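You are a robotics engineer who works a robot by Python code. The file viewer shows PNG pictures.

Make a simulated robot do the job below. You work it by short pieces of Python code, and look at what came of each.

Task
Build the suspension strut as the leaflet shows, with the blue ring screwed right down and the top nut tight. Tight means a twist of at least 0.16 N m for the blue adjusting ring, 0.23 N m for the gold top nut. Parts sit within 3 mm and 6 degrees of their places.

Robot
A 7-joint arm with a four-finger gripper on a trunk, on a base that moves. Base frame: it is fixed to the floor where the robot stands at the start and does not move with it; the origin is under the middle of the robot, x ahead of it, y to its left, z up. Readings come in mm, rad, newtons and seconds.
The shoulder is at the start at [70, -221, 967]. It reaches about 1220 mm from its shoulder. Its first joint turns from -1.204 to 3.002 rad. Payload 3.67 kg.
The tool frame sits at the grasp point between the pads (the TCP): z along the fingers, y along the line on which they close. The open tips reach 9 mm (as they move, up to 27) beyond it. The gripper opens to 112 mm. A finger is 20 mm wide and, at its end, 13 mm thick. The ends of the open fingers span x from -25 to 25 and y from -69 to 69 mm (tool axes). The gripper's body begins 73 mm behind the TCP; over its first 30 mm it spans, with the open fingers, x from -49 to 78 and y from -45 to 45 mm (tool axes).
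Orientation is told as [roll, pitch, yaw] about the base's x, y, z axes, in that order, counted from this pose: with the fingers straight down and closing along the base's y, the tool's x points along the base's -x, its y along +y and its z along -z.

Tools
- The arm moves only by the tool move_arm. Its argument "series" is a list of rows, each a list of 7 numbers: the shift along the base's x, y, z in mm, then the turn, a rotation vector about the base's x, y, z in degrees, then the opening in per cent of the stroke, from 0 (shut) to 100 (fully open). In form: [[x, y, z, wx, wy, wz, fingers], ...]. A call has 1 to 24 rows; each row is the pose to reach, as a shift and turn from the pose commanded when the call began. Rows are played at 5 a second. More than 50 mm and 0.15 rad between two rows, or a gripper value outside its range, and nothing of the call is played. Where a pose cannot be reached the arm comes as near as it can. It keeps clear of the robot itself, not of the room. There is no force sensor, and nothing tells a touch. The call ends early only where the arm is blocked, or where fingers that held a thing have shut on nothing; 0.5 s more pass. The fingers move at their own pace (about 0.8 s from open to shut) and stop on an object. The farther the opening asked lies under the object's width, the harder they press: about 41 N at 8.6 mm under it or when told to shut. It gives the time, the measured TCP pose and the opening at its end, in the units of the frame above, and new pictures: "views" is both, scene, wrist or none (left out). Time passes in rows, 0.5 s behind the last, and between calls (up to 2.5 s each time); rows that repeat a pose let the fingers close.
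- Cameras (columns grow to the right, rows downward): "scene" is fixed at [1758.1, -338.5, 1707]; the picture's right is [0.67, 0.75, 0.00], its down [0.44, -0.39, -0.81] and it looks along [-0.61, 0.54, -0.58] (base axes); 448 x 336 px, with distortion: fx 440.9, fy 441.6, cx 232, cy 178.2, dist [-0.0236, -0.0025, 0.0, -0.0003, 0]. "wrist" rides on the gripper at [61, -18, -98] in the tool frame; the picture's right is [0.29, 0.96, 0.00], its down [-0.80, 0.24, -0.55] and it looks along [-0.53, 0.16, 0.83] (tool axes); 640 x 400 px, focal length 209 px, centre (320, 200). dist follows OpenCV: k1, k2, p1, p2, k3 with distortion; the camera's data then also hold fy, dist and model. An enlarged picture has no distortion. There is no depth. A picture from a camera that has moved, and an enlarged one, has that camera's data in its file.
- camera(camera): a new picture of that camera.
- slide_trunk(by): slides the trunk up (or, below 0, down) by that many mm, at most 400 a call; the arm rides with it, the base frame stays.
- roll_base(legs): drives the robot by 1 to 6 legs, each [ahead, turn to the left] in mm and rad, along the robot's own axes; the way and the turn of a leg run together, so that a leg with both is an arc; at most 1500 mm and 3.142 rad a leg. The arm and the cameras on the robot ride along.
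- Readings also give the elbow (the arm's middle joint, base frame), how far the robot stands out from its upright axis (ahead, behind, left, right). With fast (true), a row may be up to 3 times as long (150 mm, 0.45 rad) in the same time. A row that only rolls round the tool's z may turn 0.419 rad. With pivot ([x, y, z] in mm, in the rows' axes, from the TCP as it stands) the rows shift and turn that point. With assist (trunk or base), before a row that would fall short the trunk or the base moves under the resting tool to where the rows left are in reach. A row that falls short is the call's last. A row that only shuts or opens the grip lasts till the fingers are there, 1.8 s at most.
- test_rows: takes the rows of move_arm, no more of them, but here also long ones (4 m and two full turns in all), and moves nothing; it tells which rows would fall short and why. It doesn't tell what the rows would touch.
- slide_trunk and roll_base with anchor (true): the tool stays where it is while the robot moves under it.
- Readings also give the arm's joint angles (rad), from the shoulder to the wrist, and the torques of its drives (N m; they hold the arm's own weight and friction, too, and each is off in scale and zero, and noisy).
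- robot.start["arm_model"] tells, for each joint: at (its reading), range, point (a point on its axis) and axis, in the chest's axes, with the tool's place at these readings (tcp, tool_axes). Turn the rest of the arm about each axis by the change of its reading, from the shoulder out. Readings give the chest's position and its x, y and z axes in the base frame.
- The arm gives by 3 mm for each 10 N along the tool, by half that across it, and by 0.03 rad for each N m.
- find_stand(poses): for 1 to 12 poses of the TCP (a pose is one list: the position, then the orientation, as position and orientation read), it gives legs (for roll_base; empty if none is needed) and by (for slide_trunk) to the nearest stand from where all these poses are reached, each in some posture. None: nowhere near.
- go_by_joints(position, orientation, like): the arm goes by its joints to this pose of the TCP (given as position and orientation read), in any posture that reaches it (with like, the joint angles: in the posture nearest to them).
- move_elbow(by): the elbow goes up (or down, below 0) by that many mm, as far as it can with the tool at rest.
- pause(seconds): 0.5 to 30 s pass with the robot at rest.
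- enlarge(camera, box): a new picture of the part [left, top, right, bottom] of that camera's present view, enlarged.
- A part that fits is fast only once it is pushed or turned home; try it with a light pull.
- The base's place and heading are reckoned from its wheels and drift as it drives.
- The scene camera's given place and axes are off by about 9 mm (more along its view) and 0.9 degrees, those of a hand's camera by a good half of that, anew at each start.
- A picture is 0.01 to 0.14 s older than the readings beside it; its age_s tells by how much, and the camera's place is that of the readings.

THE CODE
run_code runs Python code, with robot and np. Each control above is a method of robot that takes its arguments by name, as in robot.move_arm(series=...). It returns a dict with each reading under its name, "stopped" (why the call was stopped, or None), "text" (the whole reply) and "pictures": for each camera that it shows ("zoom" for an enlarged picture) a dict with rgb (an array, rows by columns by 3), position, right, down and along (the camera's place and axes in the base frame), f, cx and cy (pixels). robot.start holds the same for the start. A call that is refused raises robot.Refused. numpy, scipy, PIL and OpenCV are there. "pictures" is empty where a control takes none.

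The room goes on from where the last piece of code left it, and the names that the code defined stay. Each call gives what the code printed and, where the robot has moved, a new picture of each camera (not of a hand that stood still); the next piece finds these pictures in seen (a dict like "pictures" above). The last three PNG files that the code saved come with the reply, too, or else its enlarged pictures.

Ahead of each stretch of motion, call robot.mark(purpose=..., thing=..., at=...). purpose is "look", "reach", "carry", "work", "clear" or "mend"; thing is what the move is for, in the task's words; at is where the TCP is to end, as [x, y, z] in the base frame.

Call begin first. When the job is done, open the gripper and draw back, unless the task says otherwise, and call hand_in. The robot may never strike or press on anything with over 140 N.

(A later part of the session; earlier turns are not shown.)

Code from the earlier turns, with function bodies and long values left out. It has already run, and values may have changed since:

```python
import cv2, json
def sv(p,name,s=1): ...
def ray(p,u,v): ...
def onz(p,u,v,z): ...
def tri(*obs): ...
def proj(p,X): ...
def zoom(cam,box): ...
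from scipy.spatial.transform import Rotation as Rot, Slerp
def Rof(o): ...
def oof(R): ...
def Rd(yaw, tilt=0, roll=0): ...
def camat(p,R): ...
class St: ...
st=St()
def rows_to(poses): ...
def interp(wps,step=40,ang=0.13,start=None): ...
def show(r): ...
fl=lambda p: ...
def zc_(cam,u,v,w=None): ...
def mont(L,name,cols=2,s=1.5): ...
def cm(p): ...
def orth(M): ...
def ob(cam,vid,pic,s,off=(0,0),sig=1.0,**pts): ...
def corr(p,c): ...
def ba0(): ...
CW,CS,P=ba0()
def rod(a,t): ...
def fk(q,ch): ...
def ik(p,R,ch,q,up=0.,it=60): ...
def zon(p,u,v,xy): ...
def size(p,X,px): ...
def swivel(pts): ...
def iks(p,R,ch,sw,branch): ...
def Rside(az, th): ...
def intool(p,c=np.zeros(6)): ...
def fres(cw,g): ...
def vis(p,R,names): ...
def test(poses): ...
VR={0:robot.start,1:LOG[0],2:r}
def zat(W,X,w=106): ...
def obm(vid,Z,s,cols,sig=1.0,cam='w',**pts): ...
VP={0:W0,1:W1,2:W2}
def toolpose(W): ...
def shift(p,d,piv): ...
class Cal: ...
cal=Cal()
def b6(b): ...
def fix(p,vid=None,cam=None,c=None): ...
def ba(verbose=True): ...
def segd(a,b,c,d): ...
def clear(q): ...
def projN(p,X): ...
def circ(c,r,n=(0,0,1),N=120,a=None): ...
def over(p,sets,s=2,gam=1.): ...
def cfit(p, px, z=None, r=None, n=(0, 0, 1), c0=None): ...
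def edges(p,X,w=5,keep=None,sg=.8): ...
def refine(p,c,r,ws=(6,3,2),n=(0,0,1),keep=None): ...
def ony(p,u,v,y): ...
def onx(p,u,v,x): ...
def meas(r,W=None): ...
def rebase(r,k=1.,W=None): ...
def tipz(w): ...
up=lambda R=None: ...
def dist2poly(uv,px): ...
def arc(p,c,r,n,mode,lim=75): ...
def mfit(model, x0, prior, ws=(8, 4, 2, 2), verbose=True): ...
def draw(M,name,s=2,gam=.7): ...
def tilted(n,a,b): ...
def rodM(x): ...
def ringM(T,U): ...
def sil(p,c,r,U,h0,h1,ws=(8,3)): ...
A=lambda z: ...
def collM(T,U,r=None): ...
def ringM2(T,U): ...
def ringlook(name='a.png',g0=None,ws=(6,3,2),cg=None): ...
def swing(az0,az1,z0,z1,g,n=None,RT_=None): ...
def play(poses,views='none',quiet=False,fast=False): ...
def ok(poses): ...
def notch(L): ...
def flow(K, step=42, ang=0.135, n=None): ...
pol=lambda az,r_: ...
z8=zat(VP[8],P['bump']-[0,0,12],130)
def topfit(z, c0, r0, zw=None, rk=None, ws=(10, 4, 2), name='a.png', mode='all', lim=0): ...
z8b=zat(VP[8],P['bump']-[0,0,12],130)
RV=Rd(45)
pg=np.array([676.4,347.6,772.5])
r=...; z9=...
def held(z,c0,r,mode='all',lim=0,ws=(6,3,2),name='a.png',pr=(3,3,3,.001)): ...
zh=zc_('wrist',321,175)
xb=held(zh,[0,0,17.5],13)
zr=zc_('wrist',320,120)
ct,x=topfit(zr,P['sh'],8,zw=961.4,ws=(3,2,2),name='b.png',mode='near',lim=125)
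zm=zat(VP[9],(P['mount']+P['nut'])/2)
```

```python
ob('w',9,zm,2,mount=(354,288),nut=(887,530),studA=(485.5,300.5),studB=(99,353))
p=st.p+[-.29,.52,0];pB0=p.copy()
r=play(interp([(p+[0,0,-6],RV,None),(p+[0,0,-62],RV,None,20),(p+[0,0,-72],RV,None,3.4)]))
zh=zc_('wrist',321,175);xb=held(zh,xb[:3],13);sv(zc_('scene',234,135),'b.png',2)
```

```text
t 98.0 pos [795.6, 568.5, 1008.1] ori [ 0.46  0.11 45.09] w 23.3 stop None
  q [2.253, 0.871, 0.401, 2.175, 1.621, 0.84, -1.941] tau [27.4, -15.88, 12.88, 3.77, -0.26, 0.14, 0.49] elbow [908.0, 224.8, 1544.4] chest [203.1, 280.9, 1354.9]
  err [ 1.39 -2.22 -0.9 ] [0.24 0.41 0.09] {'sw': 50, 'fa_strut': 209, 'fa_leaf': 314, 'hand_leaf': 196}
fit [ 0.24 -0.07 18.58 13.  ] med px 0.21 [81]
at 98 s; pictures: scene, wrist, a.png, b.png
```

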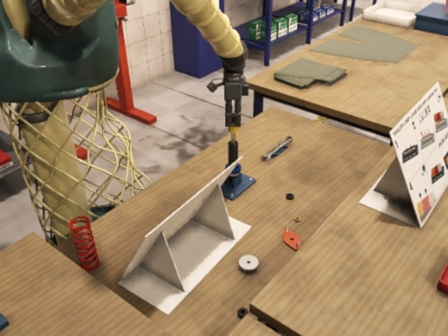

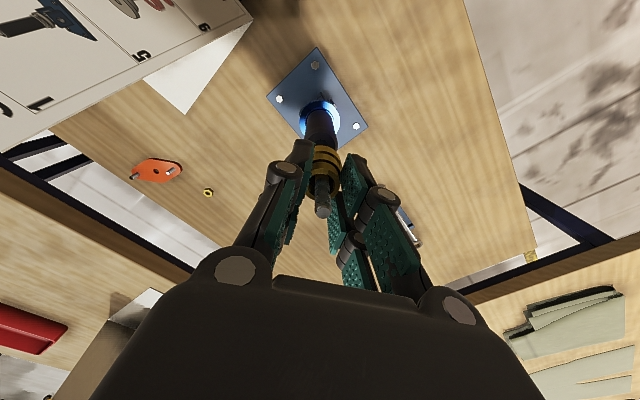

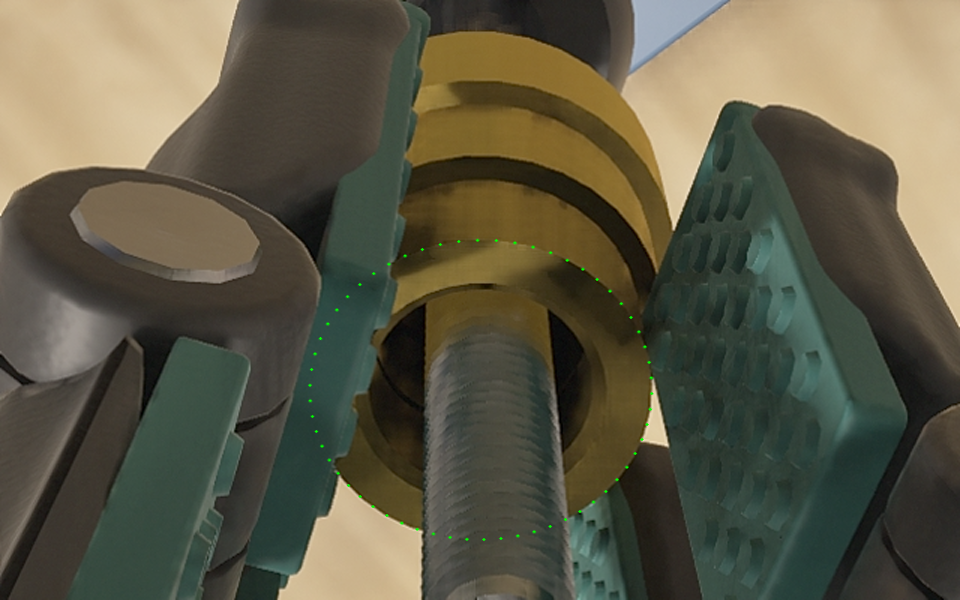

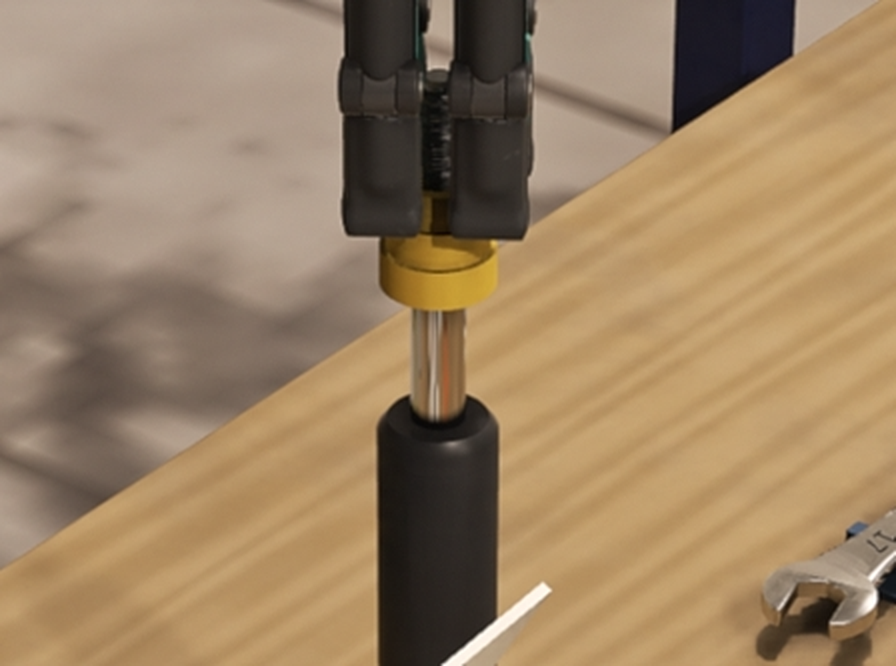

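```python
p=pB0+[-.3,.3,0]
r=play(interp([(p+[0,0,-112],RV,None,14),(p+[0,0,-120.5],RV,None,3)]))
zh=zc_('wrist',321,175);xb=held(zh,xb[:3],13);print(toolpose(zh)[0]-st.p);s_=zc_('scene',234,135);sv(over(fix(s_),[circ(A(911.3),17,N=40),circ(A(946.3),13,N=30)],2),'b.png')
```

```text
t 99.6 pos [793.4, 570.2, 962.2] ori [-0.06  0.   45.03] w 23.3 stop None
  q [2.157, 0.834, 0.4, 2.143, 1.546, 0.778, -1.883] tau [27.86, -14.09, 12.45, 5.14, -0.47, -0.75, 0.39] elbow [915.0, 254.0, 1524.7] chest [202.9, 280.4, 1355.0]
  err [-0.51 -0.82  1.7 ] [-0.04 -0.04  0.03] {'sw': 48, 'fa_strut': 163, 'fa_leaf': 282, 'hand_leaf': 185}
fit [ 0.34 -0.12 18.41 13.  ] med px 0.25 [78]
[-0.19  0.38  1.52]
at 100 s; pictures: scene, wrist, a.png, b.png
```

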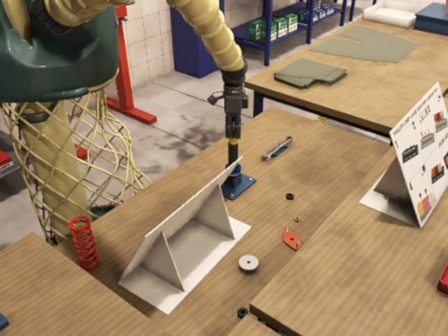

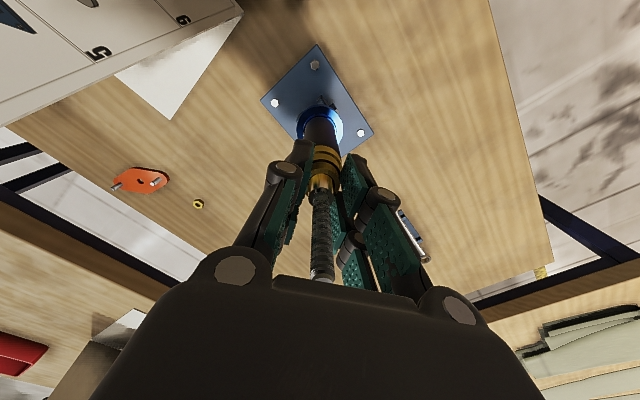

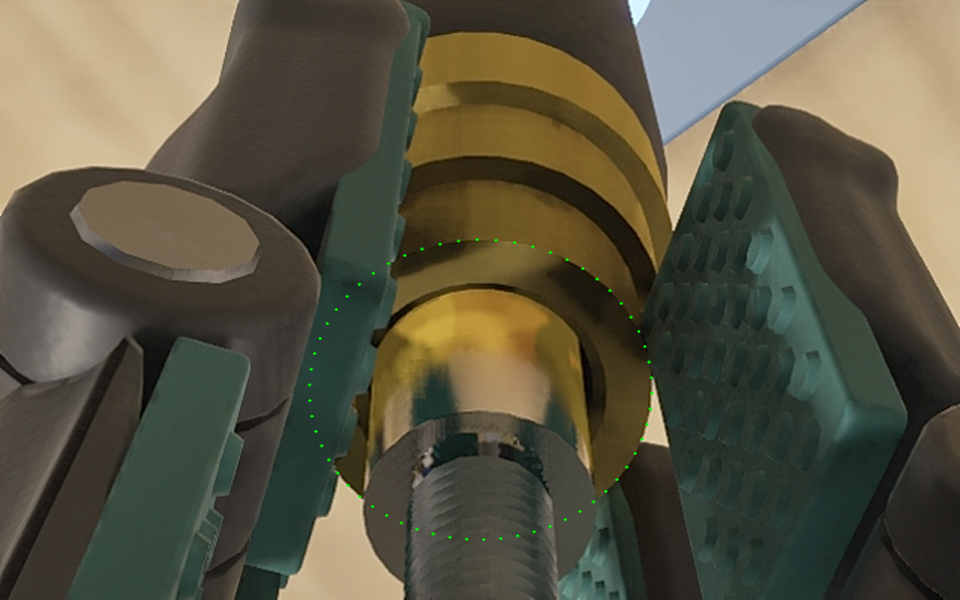

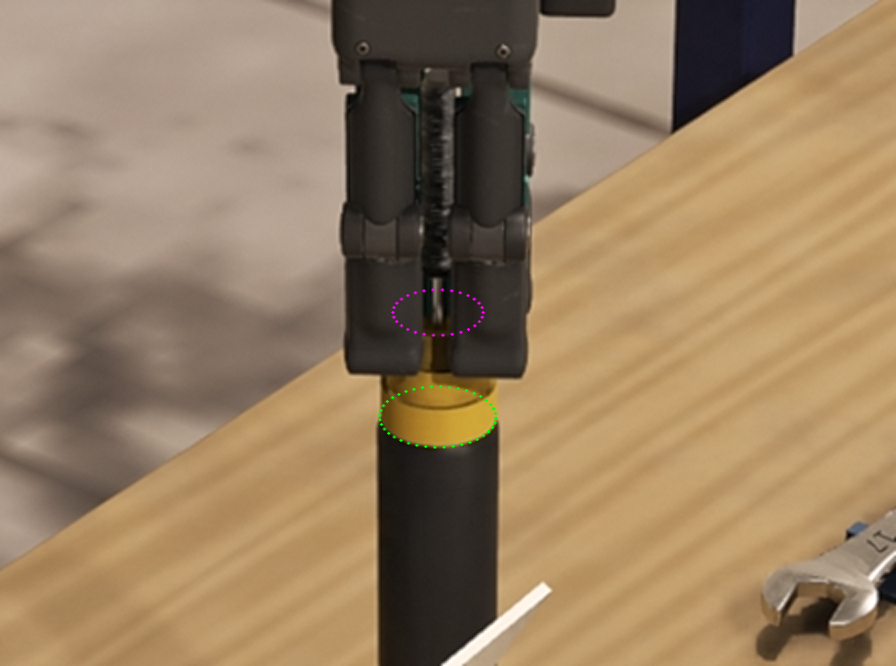

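```python
ba(False);print({k:P[k] for k in('spring','mount','nut','b1','b2','seat','top','sh')})
p=st.p.copy();sp=P['spring'][:2]+[1.3,.5]
PP=flow([(*p,45,0,42),(p[0],p[1],1050,45,0,45),(800,535,1078,43,0,50),(835,260,1030,30,0,70),(803,30,965,20,0,76),(*sp,940,20,0,76,22)],step=46)
print(len(PP))
if ok(PP):
    robot.mark(purpose='clear',thing='yellow bump stop',at=list(PP[2][0]))
    play([(p,RV,42)]+PP[:3],quiet=True)
    robot.mark(purpose='reach',thing='red spring',at=[*sp,878])
    r=play(PP[3:],'wrist');VP[10]=r['pictures']['wrist'];VR[10]=r
    z10=zat(VP[10],P['spring']-[0,0,20],190);ct,x=topfit(z10,P['spring'],29,zw=886,ws=(12,5,2));sv(zoom('scene',[30,165,170,270]),'b.png',2)
```

```text
cost 33.0 dof 91 cw [ -1.9   -0.34 -11.77   0.54   0.26   0.14] [0.24 0.3  0.66 0.06 0.08 0.05] cs [ 8.59 -2.41  2.54 -0.13  0.7   0.46] b [-1.03  0.82  0.48]
{'spring': array([793.67, -12.3 , 885.66]), 'mount': array([1134.8 ,  512.24,  728.94]), 'nut': array([1081.37,  600.1 ,  729.1 ]), 'b1': array([983.06, 672.51, 732.29]), 'b2': array([1234.48,  203.58,  732.27]), 'seat': array([1120.42,  334.92,  738.92]), 'top': array([ 792.87,  569.75, 1020.79]), 'sh': array([792.87, 569.76, 961.48])}
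17
every row is in reach
t 105.9 pos [791.6, -13.8, 940.7] ori [ 0.11  0.06 19.88] w 83.6 stop None
  q [2.972, 0.906, -1.424, 2.306, -0.614, 0.096, -0.258] tau [0.19, -39.16, -0.34, 5.14, -0.54, -0.73, 0.46] elbow [806.7, 7.8, 1641.0] chest [201.9, 280.7, 1356.0]
  err [-3.37 -2.    0.7 ] [ 0.09  0.09 -0.12] {'sw': -3, 'fa_strut': 599, 'fa_leaf': 327, 'hand_leaf': 278}
fit [795.19 -14.05 886.    29.18] med px 0.38 [95]
 tool [-1.86 -0.72 54.4 ] by cmd [796.97 -11.84 885.6 ]
at 106 s; pictures: scene, wrist, a.png, b.png
```

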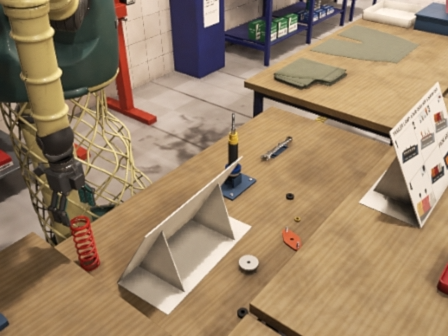

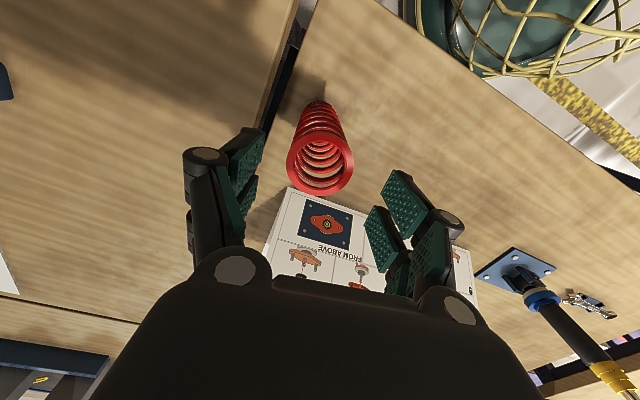

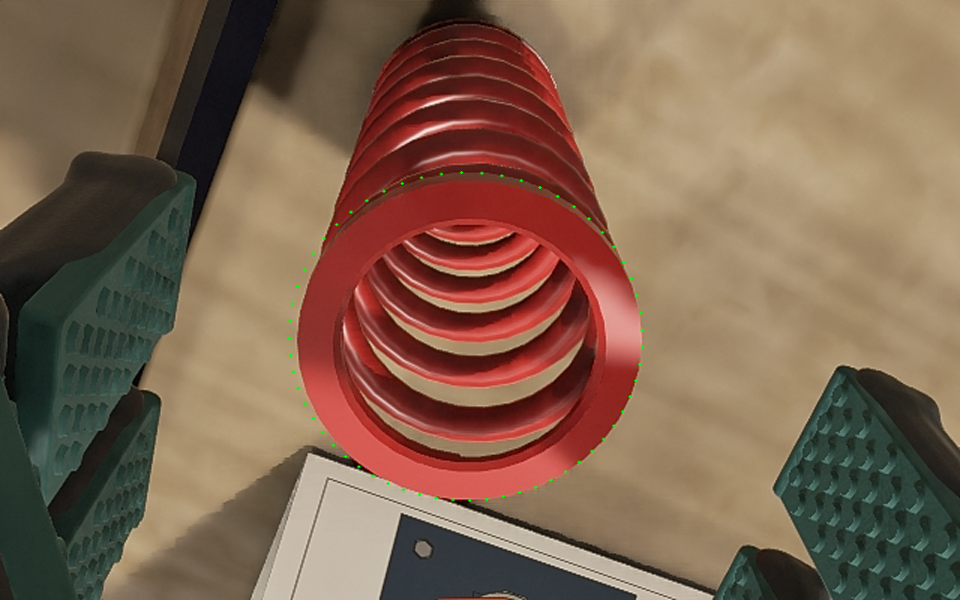

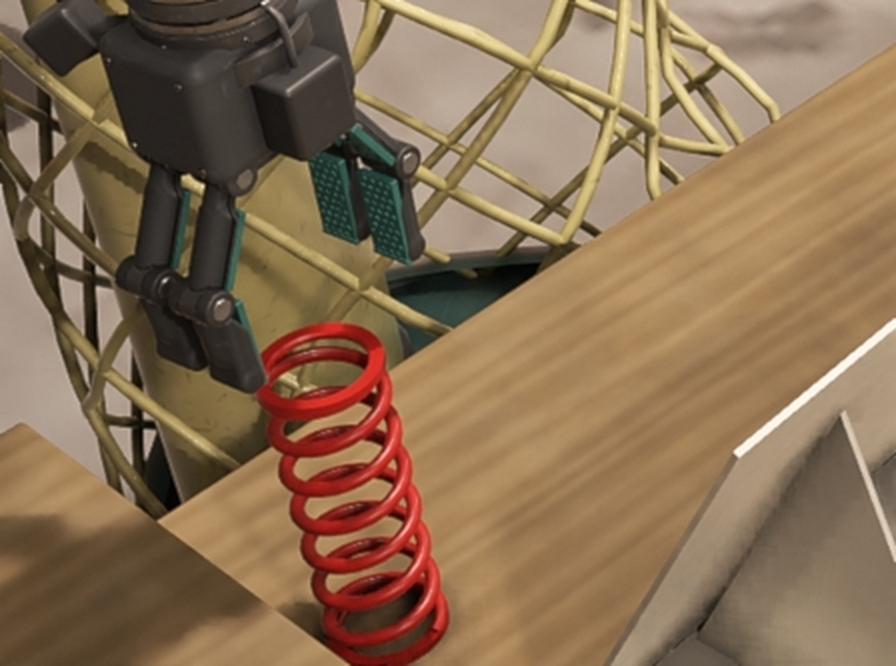

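```python
a=fix(z10);c,rr,e=cfit(a,np.array([(298,340),(330,246),(400,190),(470,179),(560,203),(625,268),(641,345),(600,445),(480,499),(360,463)])/1.5,z=885.7);print(c,rr,e)
ct,x=topfit(z10,c,rr,zw=885.7,ws=(2,2,1.5),name='c.png')
RS=Rd(20);pg=st.p+st.R@ct+[-.8,-.5,0];pg[2]=878
PP=interp([(pg+[0,0,30],RS,72,16),(pg,RS,64,15)])
if ok(PP):
    r=play(PP+[(pg,RS,40)])
    zh=zoom('wrist',[200,90,440,240]);sv(over(intool(zh,cal.cw),[circ([0,0,-7.7],28.4),circ([0,0,157.3],28.4)],1.5),'a.png');sv(zoom('scene',[30,165,170,270]),'b.png',2)
```

```text
[795.22 -13.21 885.7 ] 28.61889021793439 0.055000489454013035
fit [795.4  -13.15 885.7   28.54] med px 0.23 [120]
 tool [-2.37  0.05 54.7 ] by cmd [797.18 -10.94 885.3 ]
every row is in reach
t 107.8 pos [795.0, -11.7, 879.1] ori [ 0.    0.11 20.  ] w 56.4 stop None
  q [2.826, 1.031, -1.319, 2.239, -0.569, 0.182, -0.271] tau [2.4, -40.88, -1.27, 6.73, -0.53, -0.63, 0.58] elbow [850.2, 10.9, 1578.5] chest [201.5, 281.1, 1355.9]
  err [-1.38 -0.26  1.1 ] [-0.04  0.11 -0.  ] {'sw': -6, 'fa_strut': 586, 'fa_leaf': 297, 'hand_leaf': 275}
at 108 s; pictures: scene, wrist, c.png, a.png, b.png
```

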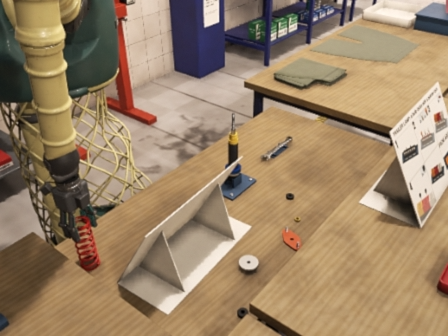

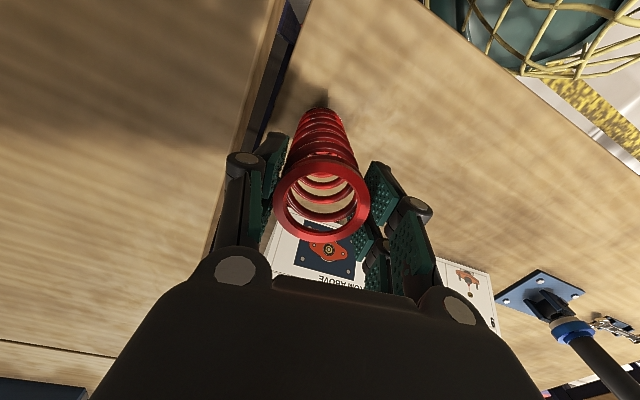

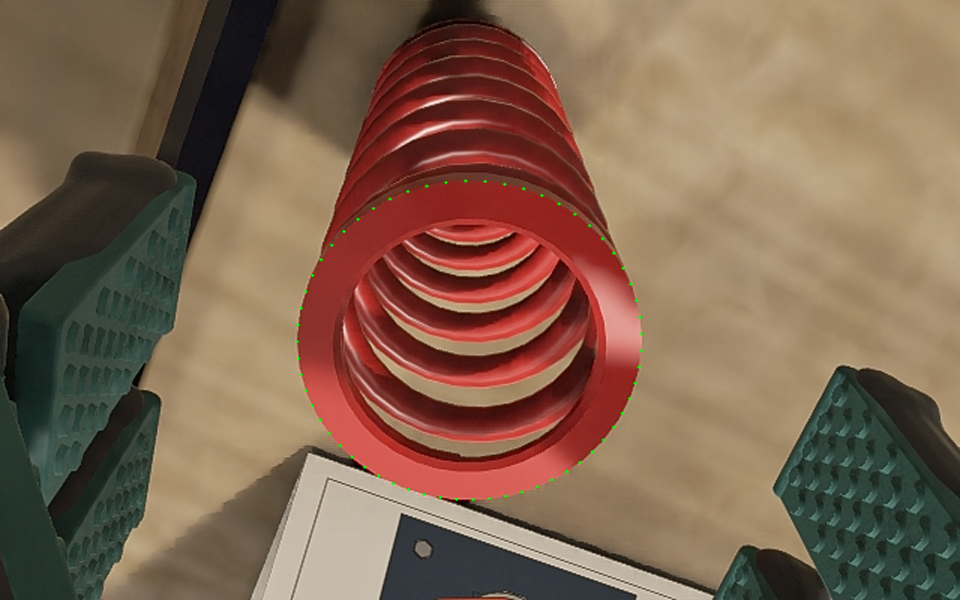

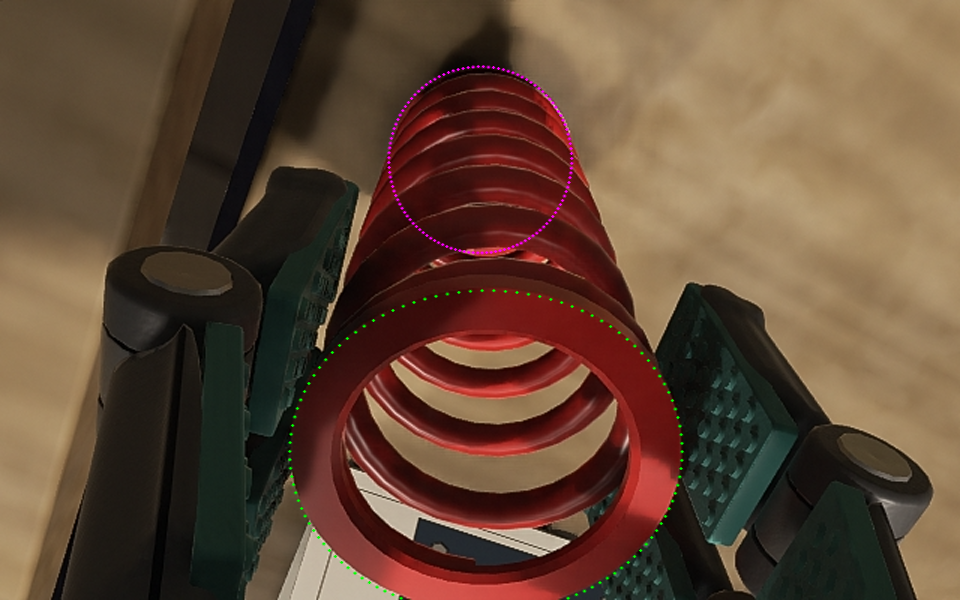

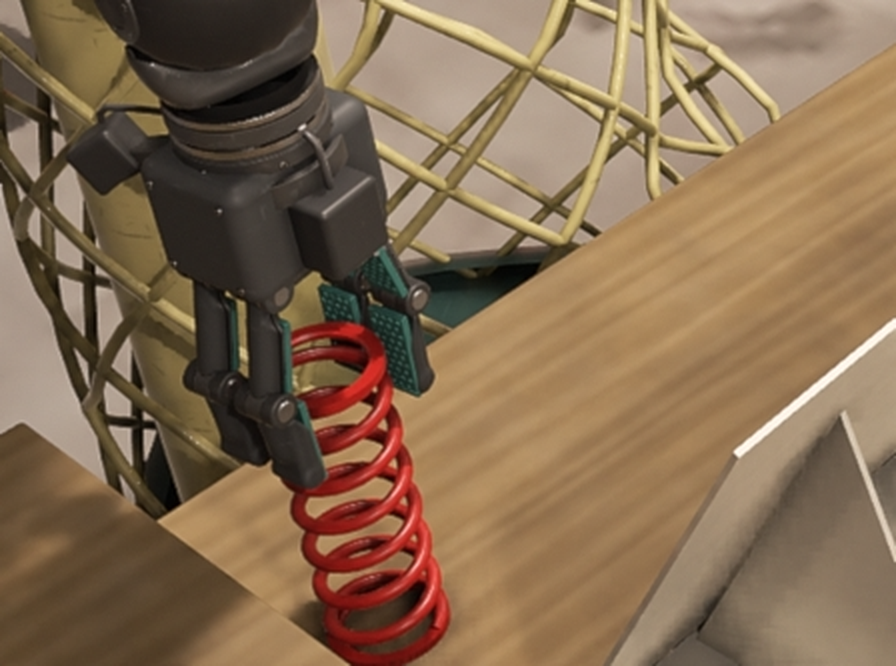

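```python
p=st.p.copy()
PP=flow([(*p,20,0,40),(p[0],p[1]+2,915,20,0,40,22),(812,90,965,23,0,40),(835,280,1070,33,0,40),(812,470,1195,42,0,40),(796,552,1198,45,0,40,35),(794,570.7,1188,45,0,40,11)],step=44)
print(len(PP))
if ok(PP):
    robot.mark(purpose='carry',thing='red spring',at=[794,570.7,963])
    r=play(PP,'wrist');VP[11]=r['pictures']['wrist'];VR[11]=r
    zh=zoom('wrist',[210,70,430,250]);sv(over(intool(zh,cal.cw),[circ([0,0,-7.7],28.4),circ([0,0,157.3],28.4)],2),'a.png');s11=zc_('scene',234,105);sv(over(fix(s11),[circ(A(1030.5),28.5)],2),'b.png')
```

```text
19
every row is in reach
t 112.1 pos [794.4, 569.4, 1187.7] ori [-0.23  0.06 44.81] w 56.1 stop None
  q [2.724, 0.14, -0.134, 2.204, -0.155, -0.511, 0.129] tau [28.14, -7.59, 1.48, -5.93, -0.3, -0.62, 0.55] elbow [626.4, 364.4, 1812.7] chest [202.9, 282.0, 1356.1]
  err [ 0.4 -1.3 -0.3] [-0.2  -0.12 -0.19] {'sw': 4, 'fa_strut': 388, 'fa_leaf': 467, 'hand_leaf': 284}
at 112 s; pictures: scene, wrist, a.png, b.png
```

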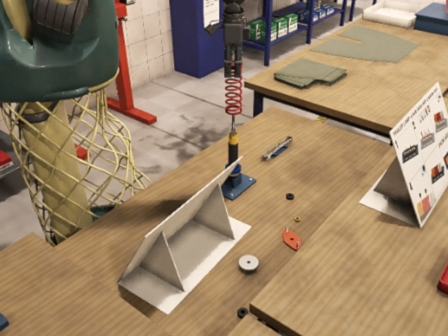

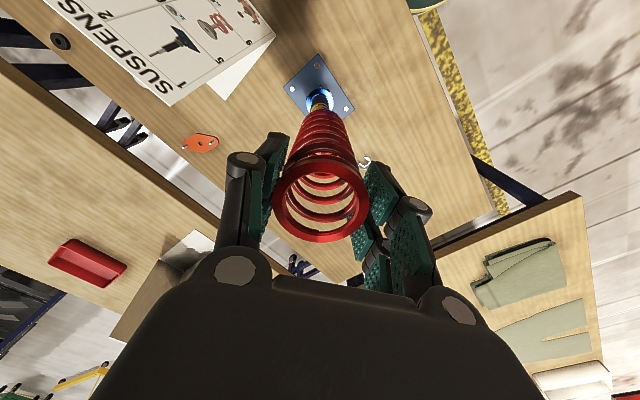

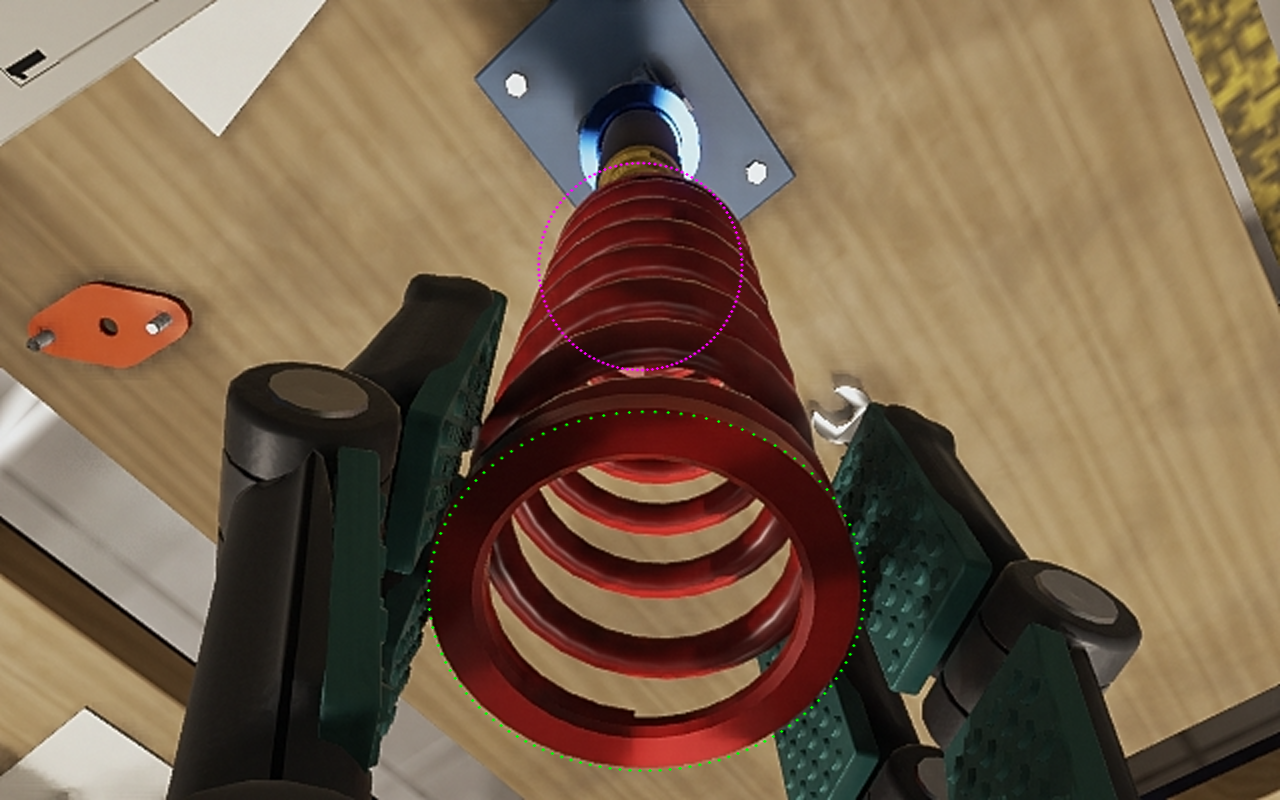

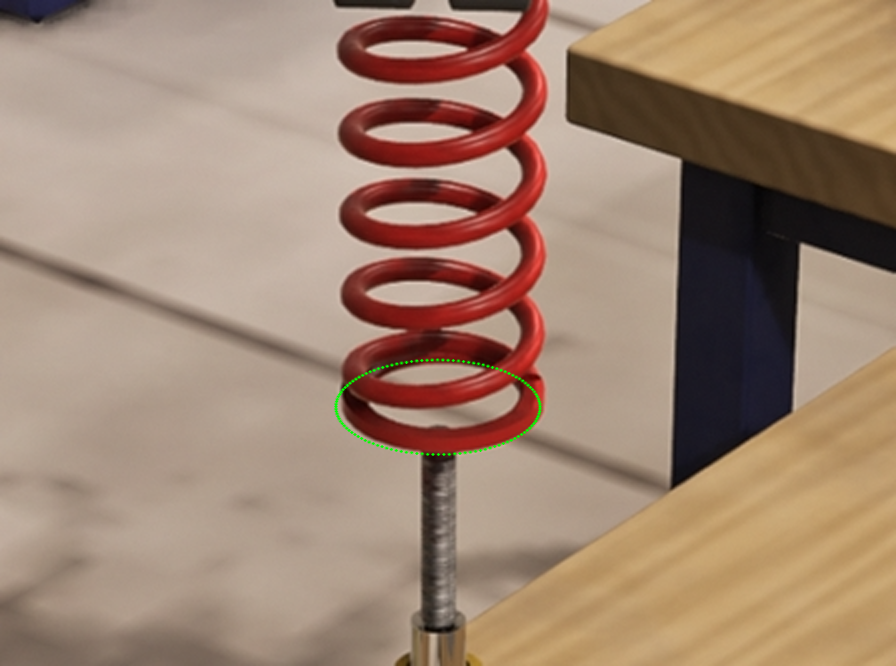

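```python
p=st.p+[-.3,-1.2,0]
PP=interp([((p[0],p[1],1115),RV,None,37),((p[0],p[1],1055),RV,None,15),((p[0],p[1],985),RV,None,24),((p[0],p[1],975),RV,None,5)])
if ok(PP):
    r=play(PP,'wrist')
    zh=zoom('wrist',[210,70,430,260]);T=intool(zh,cal.cw);sv(over(T,[circ([0,0,-7.7],28.4),circ([0,0,157.3],28.4),circ([0,0,975-1020.8],4),circ([0,0,975-961.4],8)],2),'a.png');s11=zc_('scene',234,165);sv(over(fix(s11),[circ(A(817.5),28.5,N=50),circ(A(805.7),29,N=50)],2),'b.png')
```

```text
every row is in reach
t 114.7 pos [792.4, 569.3, 975.7] ori [-0.23  0.06 44.81] w 55.4 stop None
  q [2.295, 0.154, -0.113, 2.159, -0.154, -0.127, 0.138] tau [34.89, -8.23, 0.71, 1.78, -0.18, -0.41, 0.68] elbow [724.0, 496.8, 1668.9] chest [202.9, 282.1, 1356.0]
  err [-1.3 -0.2  0.7] [-0.2  -0.12 -0.19] {'sw': 1, 'fa_strut': 176, 'fa_leaf': 292, 'hand_leaf': 188}
at 115 s; pictures: scene, wrist, a.png, b.png
```

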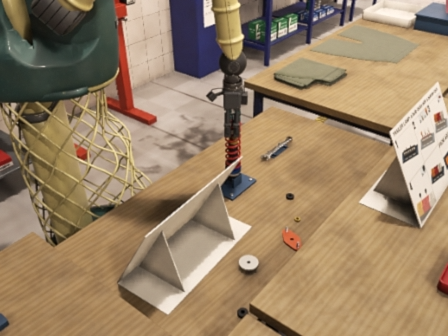

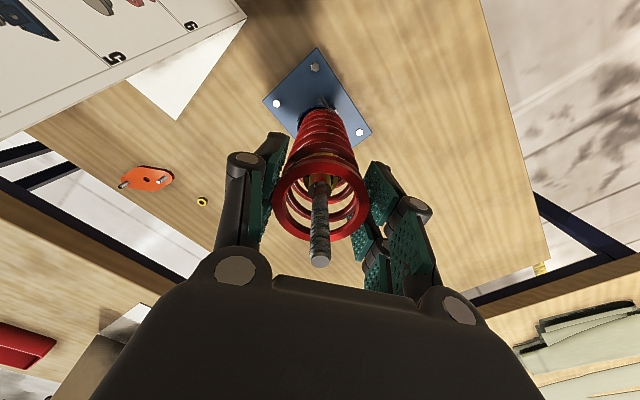

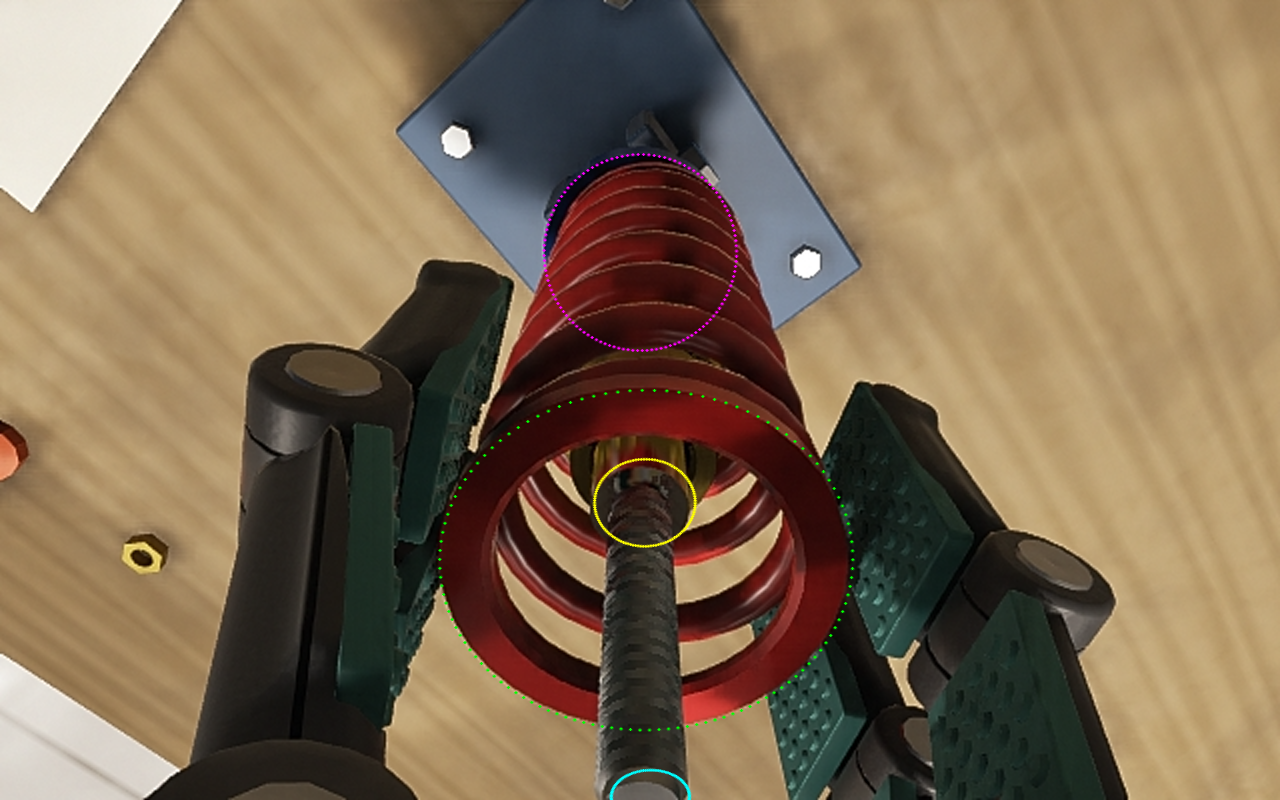

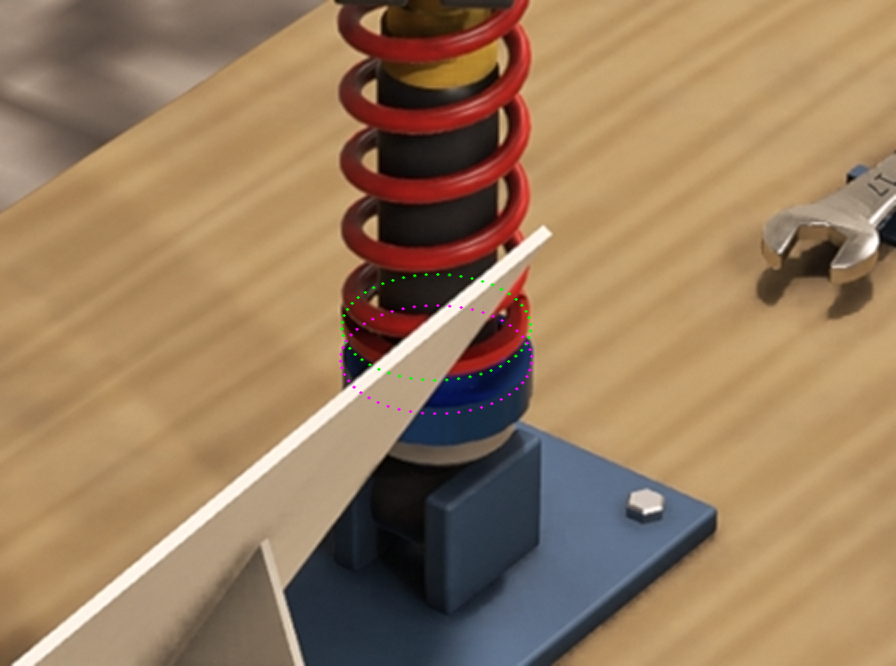

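```python
zh=zc_('wrist',320,125);T=intool(zh,cal.cw);pw,Rw=toolpose(zh)
sv(over(T,[circ([0,0,157.3],28.4,N=60),(circ(A(805.7),29,N=60)-pw)@Rw,(np.array([P['boltB'],P['boltC']])-pw)@Rw],2,.55),'a.png');print(Rw.T@(A(805.7)-pw))
```

```text
[ -1.2    0.95 168.59]
at 115 s; pictures: a.png
```

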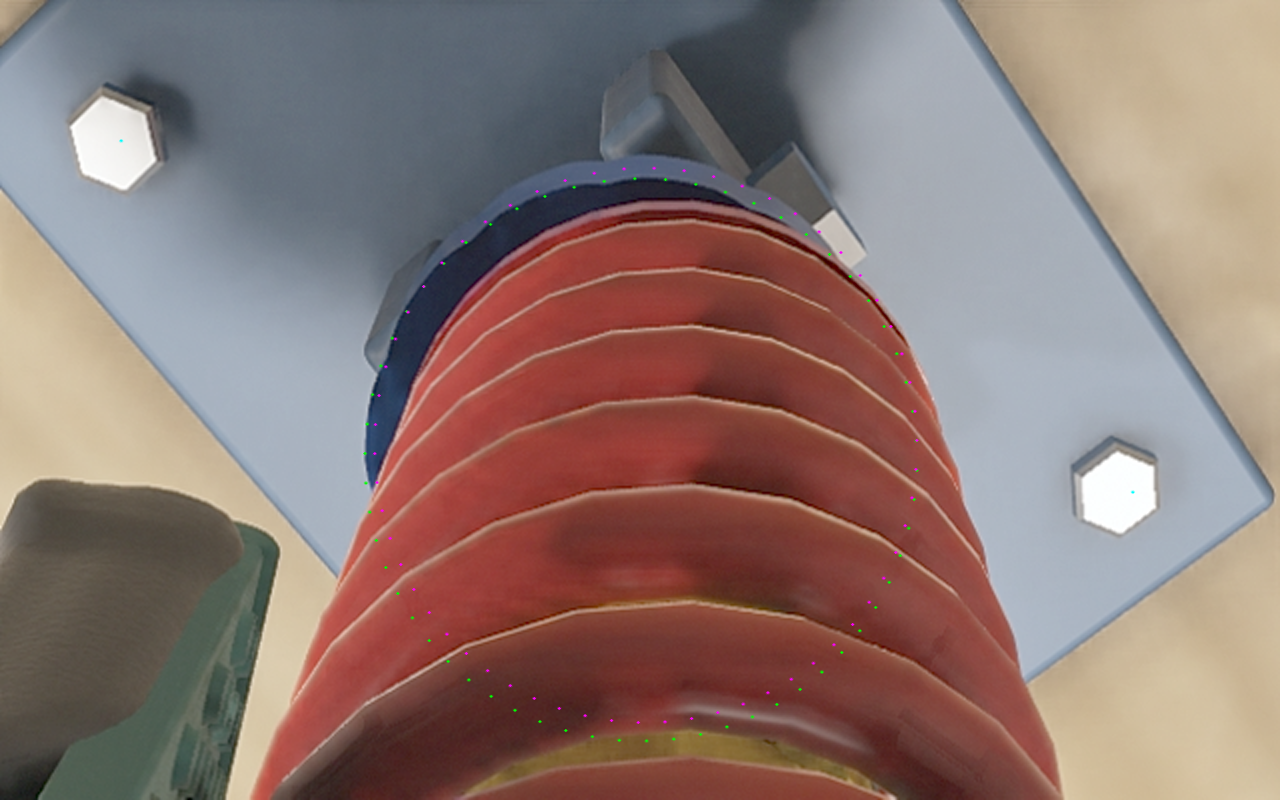

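```python
n=(0,0,-1)
cs_,rs_,e=cfit(T,np.array([(428,354),(470,292),(530,240),(600,208),(665,200),(740,208),(800,232),(860,280),(903,335)])/2,z=-157.3,n=n);print(cs_,rs_,e)
cr_,rr_,e=cfit(T,np.array([(366,450),(385,362),(412,303),(470,240),(520,205),(600,182),(660,177),(720,190),(370,487)])/2,z=-169.5,n=n);print(cr_,rr_,e)
x1=held(zh,cs_,28.4,'near',65,(3,2),'a.png',(3,3,.001,.001));x2=held(zh,cr_,29,'near',35,(3,2),'b.png',(3,.3,.001,.001))
print(st.R@(x1[:3]-x2[:3]))
zt=zoom('wrist',[240,150,400,275]);xt=held(zt,[0,0,-7.2],28.5,ws=(4,2),name=None);xrod=held(zt,[0,-.8,-45.3],4,ws=(6,2),name='c.png',pr=(3,3,.3,.1))
```

```text
[ -0.23   3.13 157.3 ] 27.680318097507453 0.049345968615906344
[ -2.67   0.82 169.5 ] 29.3409496274284 0.11659505705845774
fit [ -0.82   3.57 157.3   28.4 ] med px 0.13 [35]
fit [ -2.53   0.24 169.5   29.  ] med px 0.35 [23]
[-3.57  1.15 12.2 ]
fit [-0.34 -0.26 -6.59 28.5 ] med px 0.55 [111]
fit [ -0.37  -0.61 -45.49   4.29] med px 0.38 [79]
at 115 s; pictures: a.png, b.png, c.png
```

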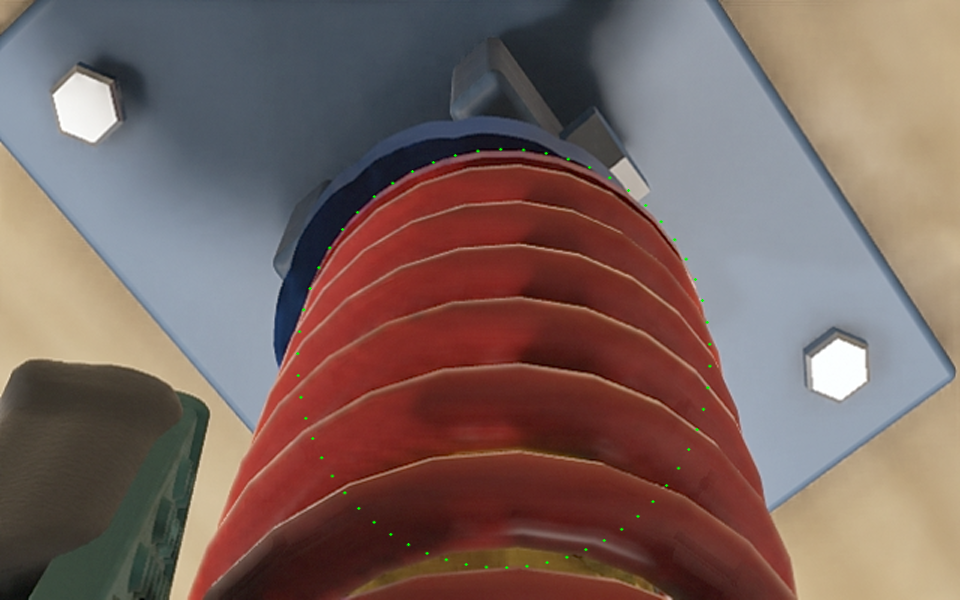

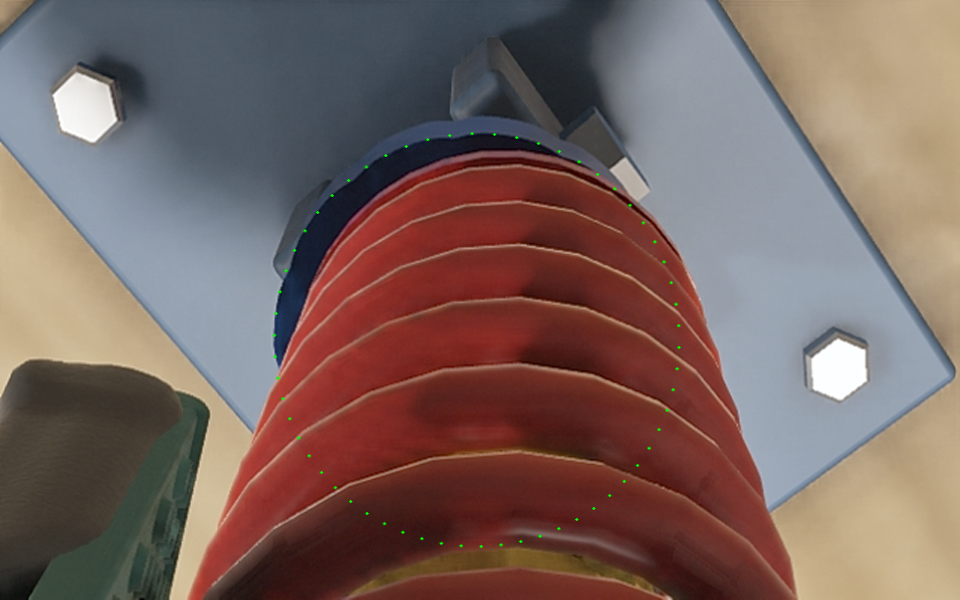

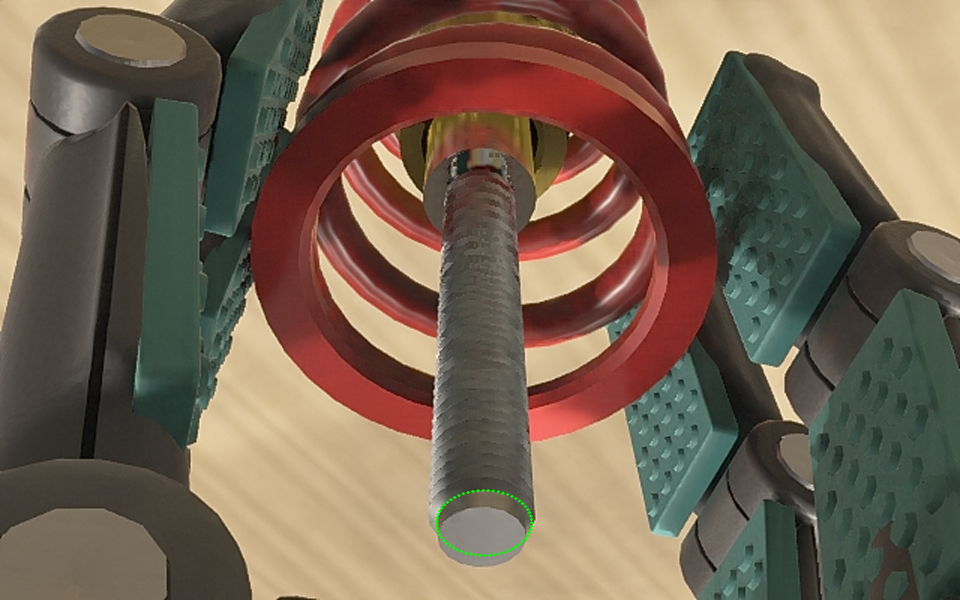

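```python
RV2=Rot.from_rotvec([-1.7/157,-2.5/157,0]).as_matrix()@RV;p=st.p+[.8,.3,0]
r=play(interp([(p+[0,0,-2],RV2,None),(p+[0,0,-4],RV2,None)]))
def foot(zr):
    global x1,x2
    zh=zc_('wrist',320,125);pw,Rw=toolpose(zh)
    x1=held(zh,x1[:3],28.4,'near',65,(5,3,2),'a.png',(3,3,.001,.001))
    T=intool(zh,cal.cw);im=zh['rgb'].min(2);m=(im>np.percentile(im,99.3)*.85).astype(np.uint8);k,lab,stt,cen=cv2.connectedComponentsWithStats(m);B=[]
    for b in('boltB','boltC'):
        uv=proj(T,Rw.T@(P[b]-pw));j=np.argmin([np.linalg.norm(cen[i]-uv) if stt[i,4]>300 and i else 1e9 for i in range(k)]);B.append(onz(fix(zh),*(cen[j]+.5),P[b][2])-P[b])
    ax=Rw.T@(A(812)+np.mean(B,0)-pw);print(B,'axis in tool',ax,'foot-axis',st.R@(x1[:3]-ax))
    s11=zc_('scene',234,165);sv(over(fix(s11),[circ(A(805.7),29,N=50)],2),'b.png')
foot(0)
```

```text
t 115.5 pos [792.7, 567.4, 972.8] ori [-0.74  0.11 44.86] w 55.4 stop None
  q [2.288, 0.143, -0.117, 2.155, -0.152, -0.124, 0.141] tau [34.81, -5.54, 0.73, 0.7, -0.6, -0.66, 0.37] elbow [725.4, 506.4, 1666.1] chest [202.0, 281.8, 1355.4]
  err [-1.8 -2.4  1.8] [ 0.01  0.47 -0.14] {'sw': 0, 'fa_strut': 173, 'fa_leaf': 291, 'hand_leaf': 186}
fit [ -1.15   3.46 157.3   28.4 ] med px 0.22 [43]
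[array([ 1.13, -0.67,  0.  ]), array([ 0.83, -0.15,  0.  ])] axis in tool [ -1.08   2.05 160.4 ] foot-axis [-0.99  1.08  3.08]
at 115 s; pictures: scene, wrist, a.png, b.png
```

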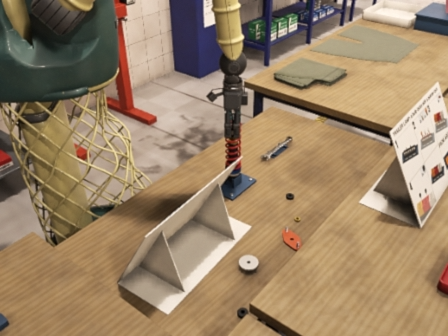

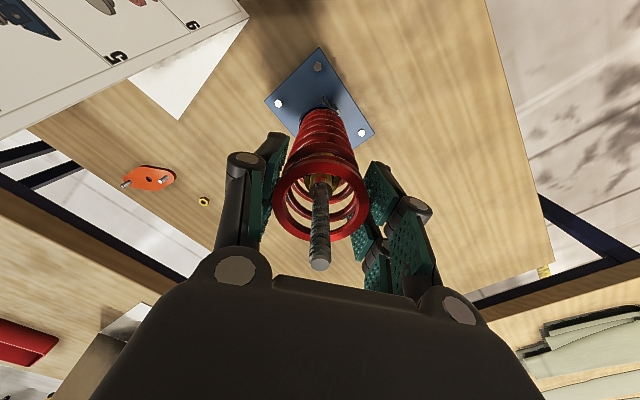

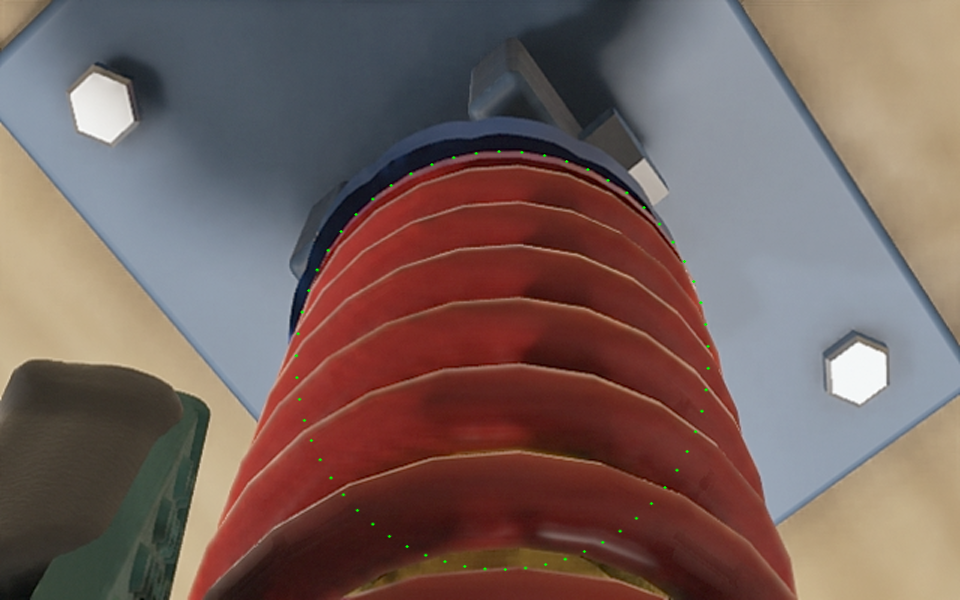

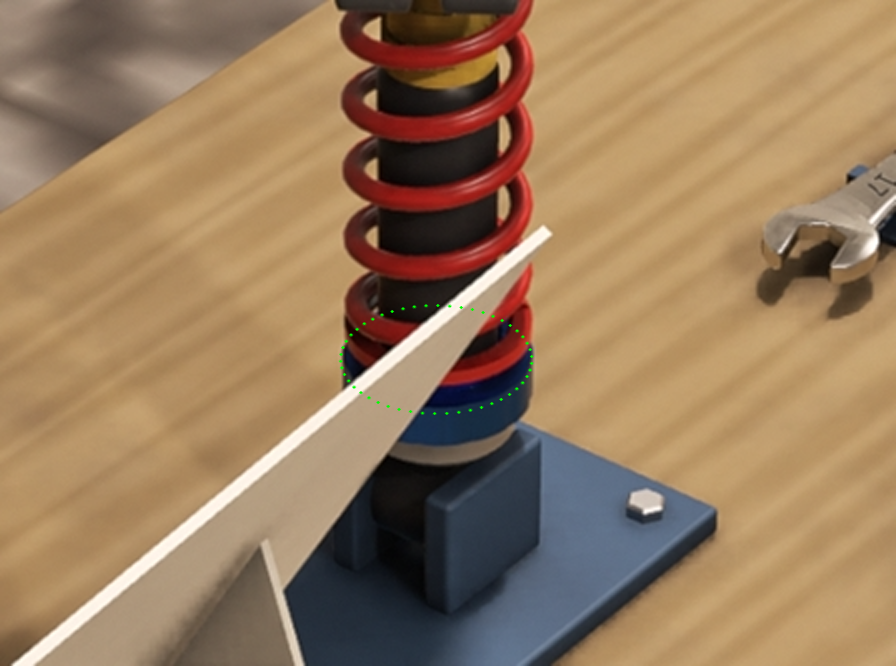

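```python
p=st.p+[.9,-1,0]
r=play(interp([(p+[0,0,-1.5],RV2,None),(p+[0,0,-11.5],RV2,None,2.5)]));foot(0);print(toolpose(zc_('wrist',320,125))[0]-st.p)
```

```text
t 116.9 pos [794.6, 568.2, 965.2] ori [-1.26 -0.17 44.75] w 55.4 stop None
  q [2.271, 0.138, -0.119, 2.147, -0.15, -0.117, 0.141] tau [29.06, -3.68, -0.44, 3.24, -0.73, -0.23, 0.46] elbow [723.8, 509.6, 1656.6] chest [202.2, 280.5, 1355.7]
  err [-0.8 -0.6  5.7] [-0.15 -0.1  -0.25] {'sw': 0, 'fa_strut': 166, 'fa_leaf': 285, 'hand_leaf': 183}
fit [ -1.68   4.19 157.3   28.4 ] med px 0.31 [43]
[array([-0.15,  0.25,  0.  ]), array([0.8 , 0.89, 0.  ])] axis in tool [ -0.65   4.27 154.22] foot-axis [ 0.83  0.64 -3.07]
[-1.78 -0.08  6.78]
at 117 s; pictures: scene, wrist, a.png, b.png
```

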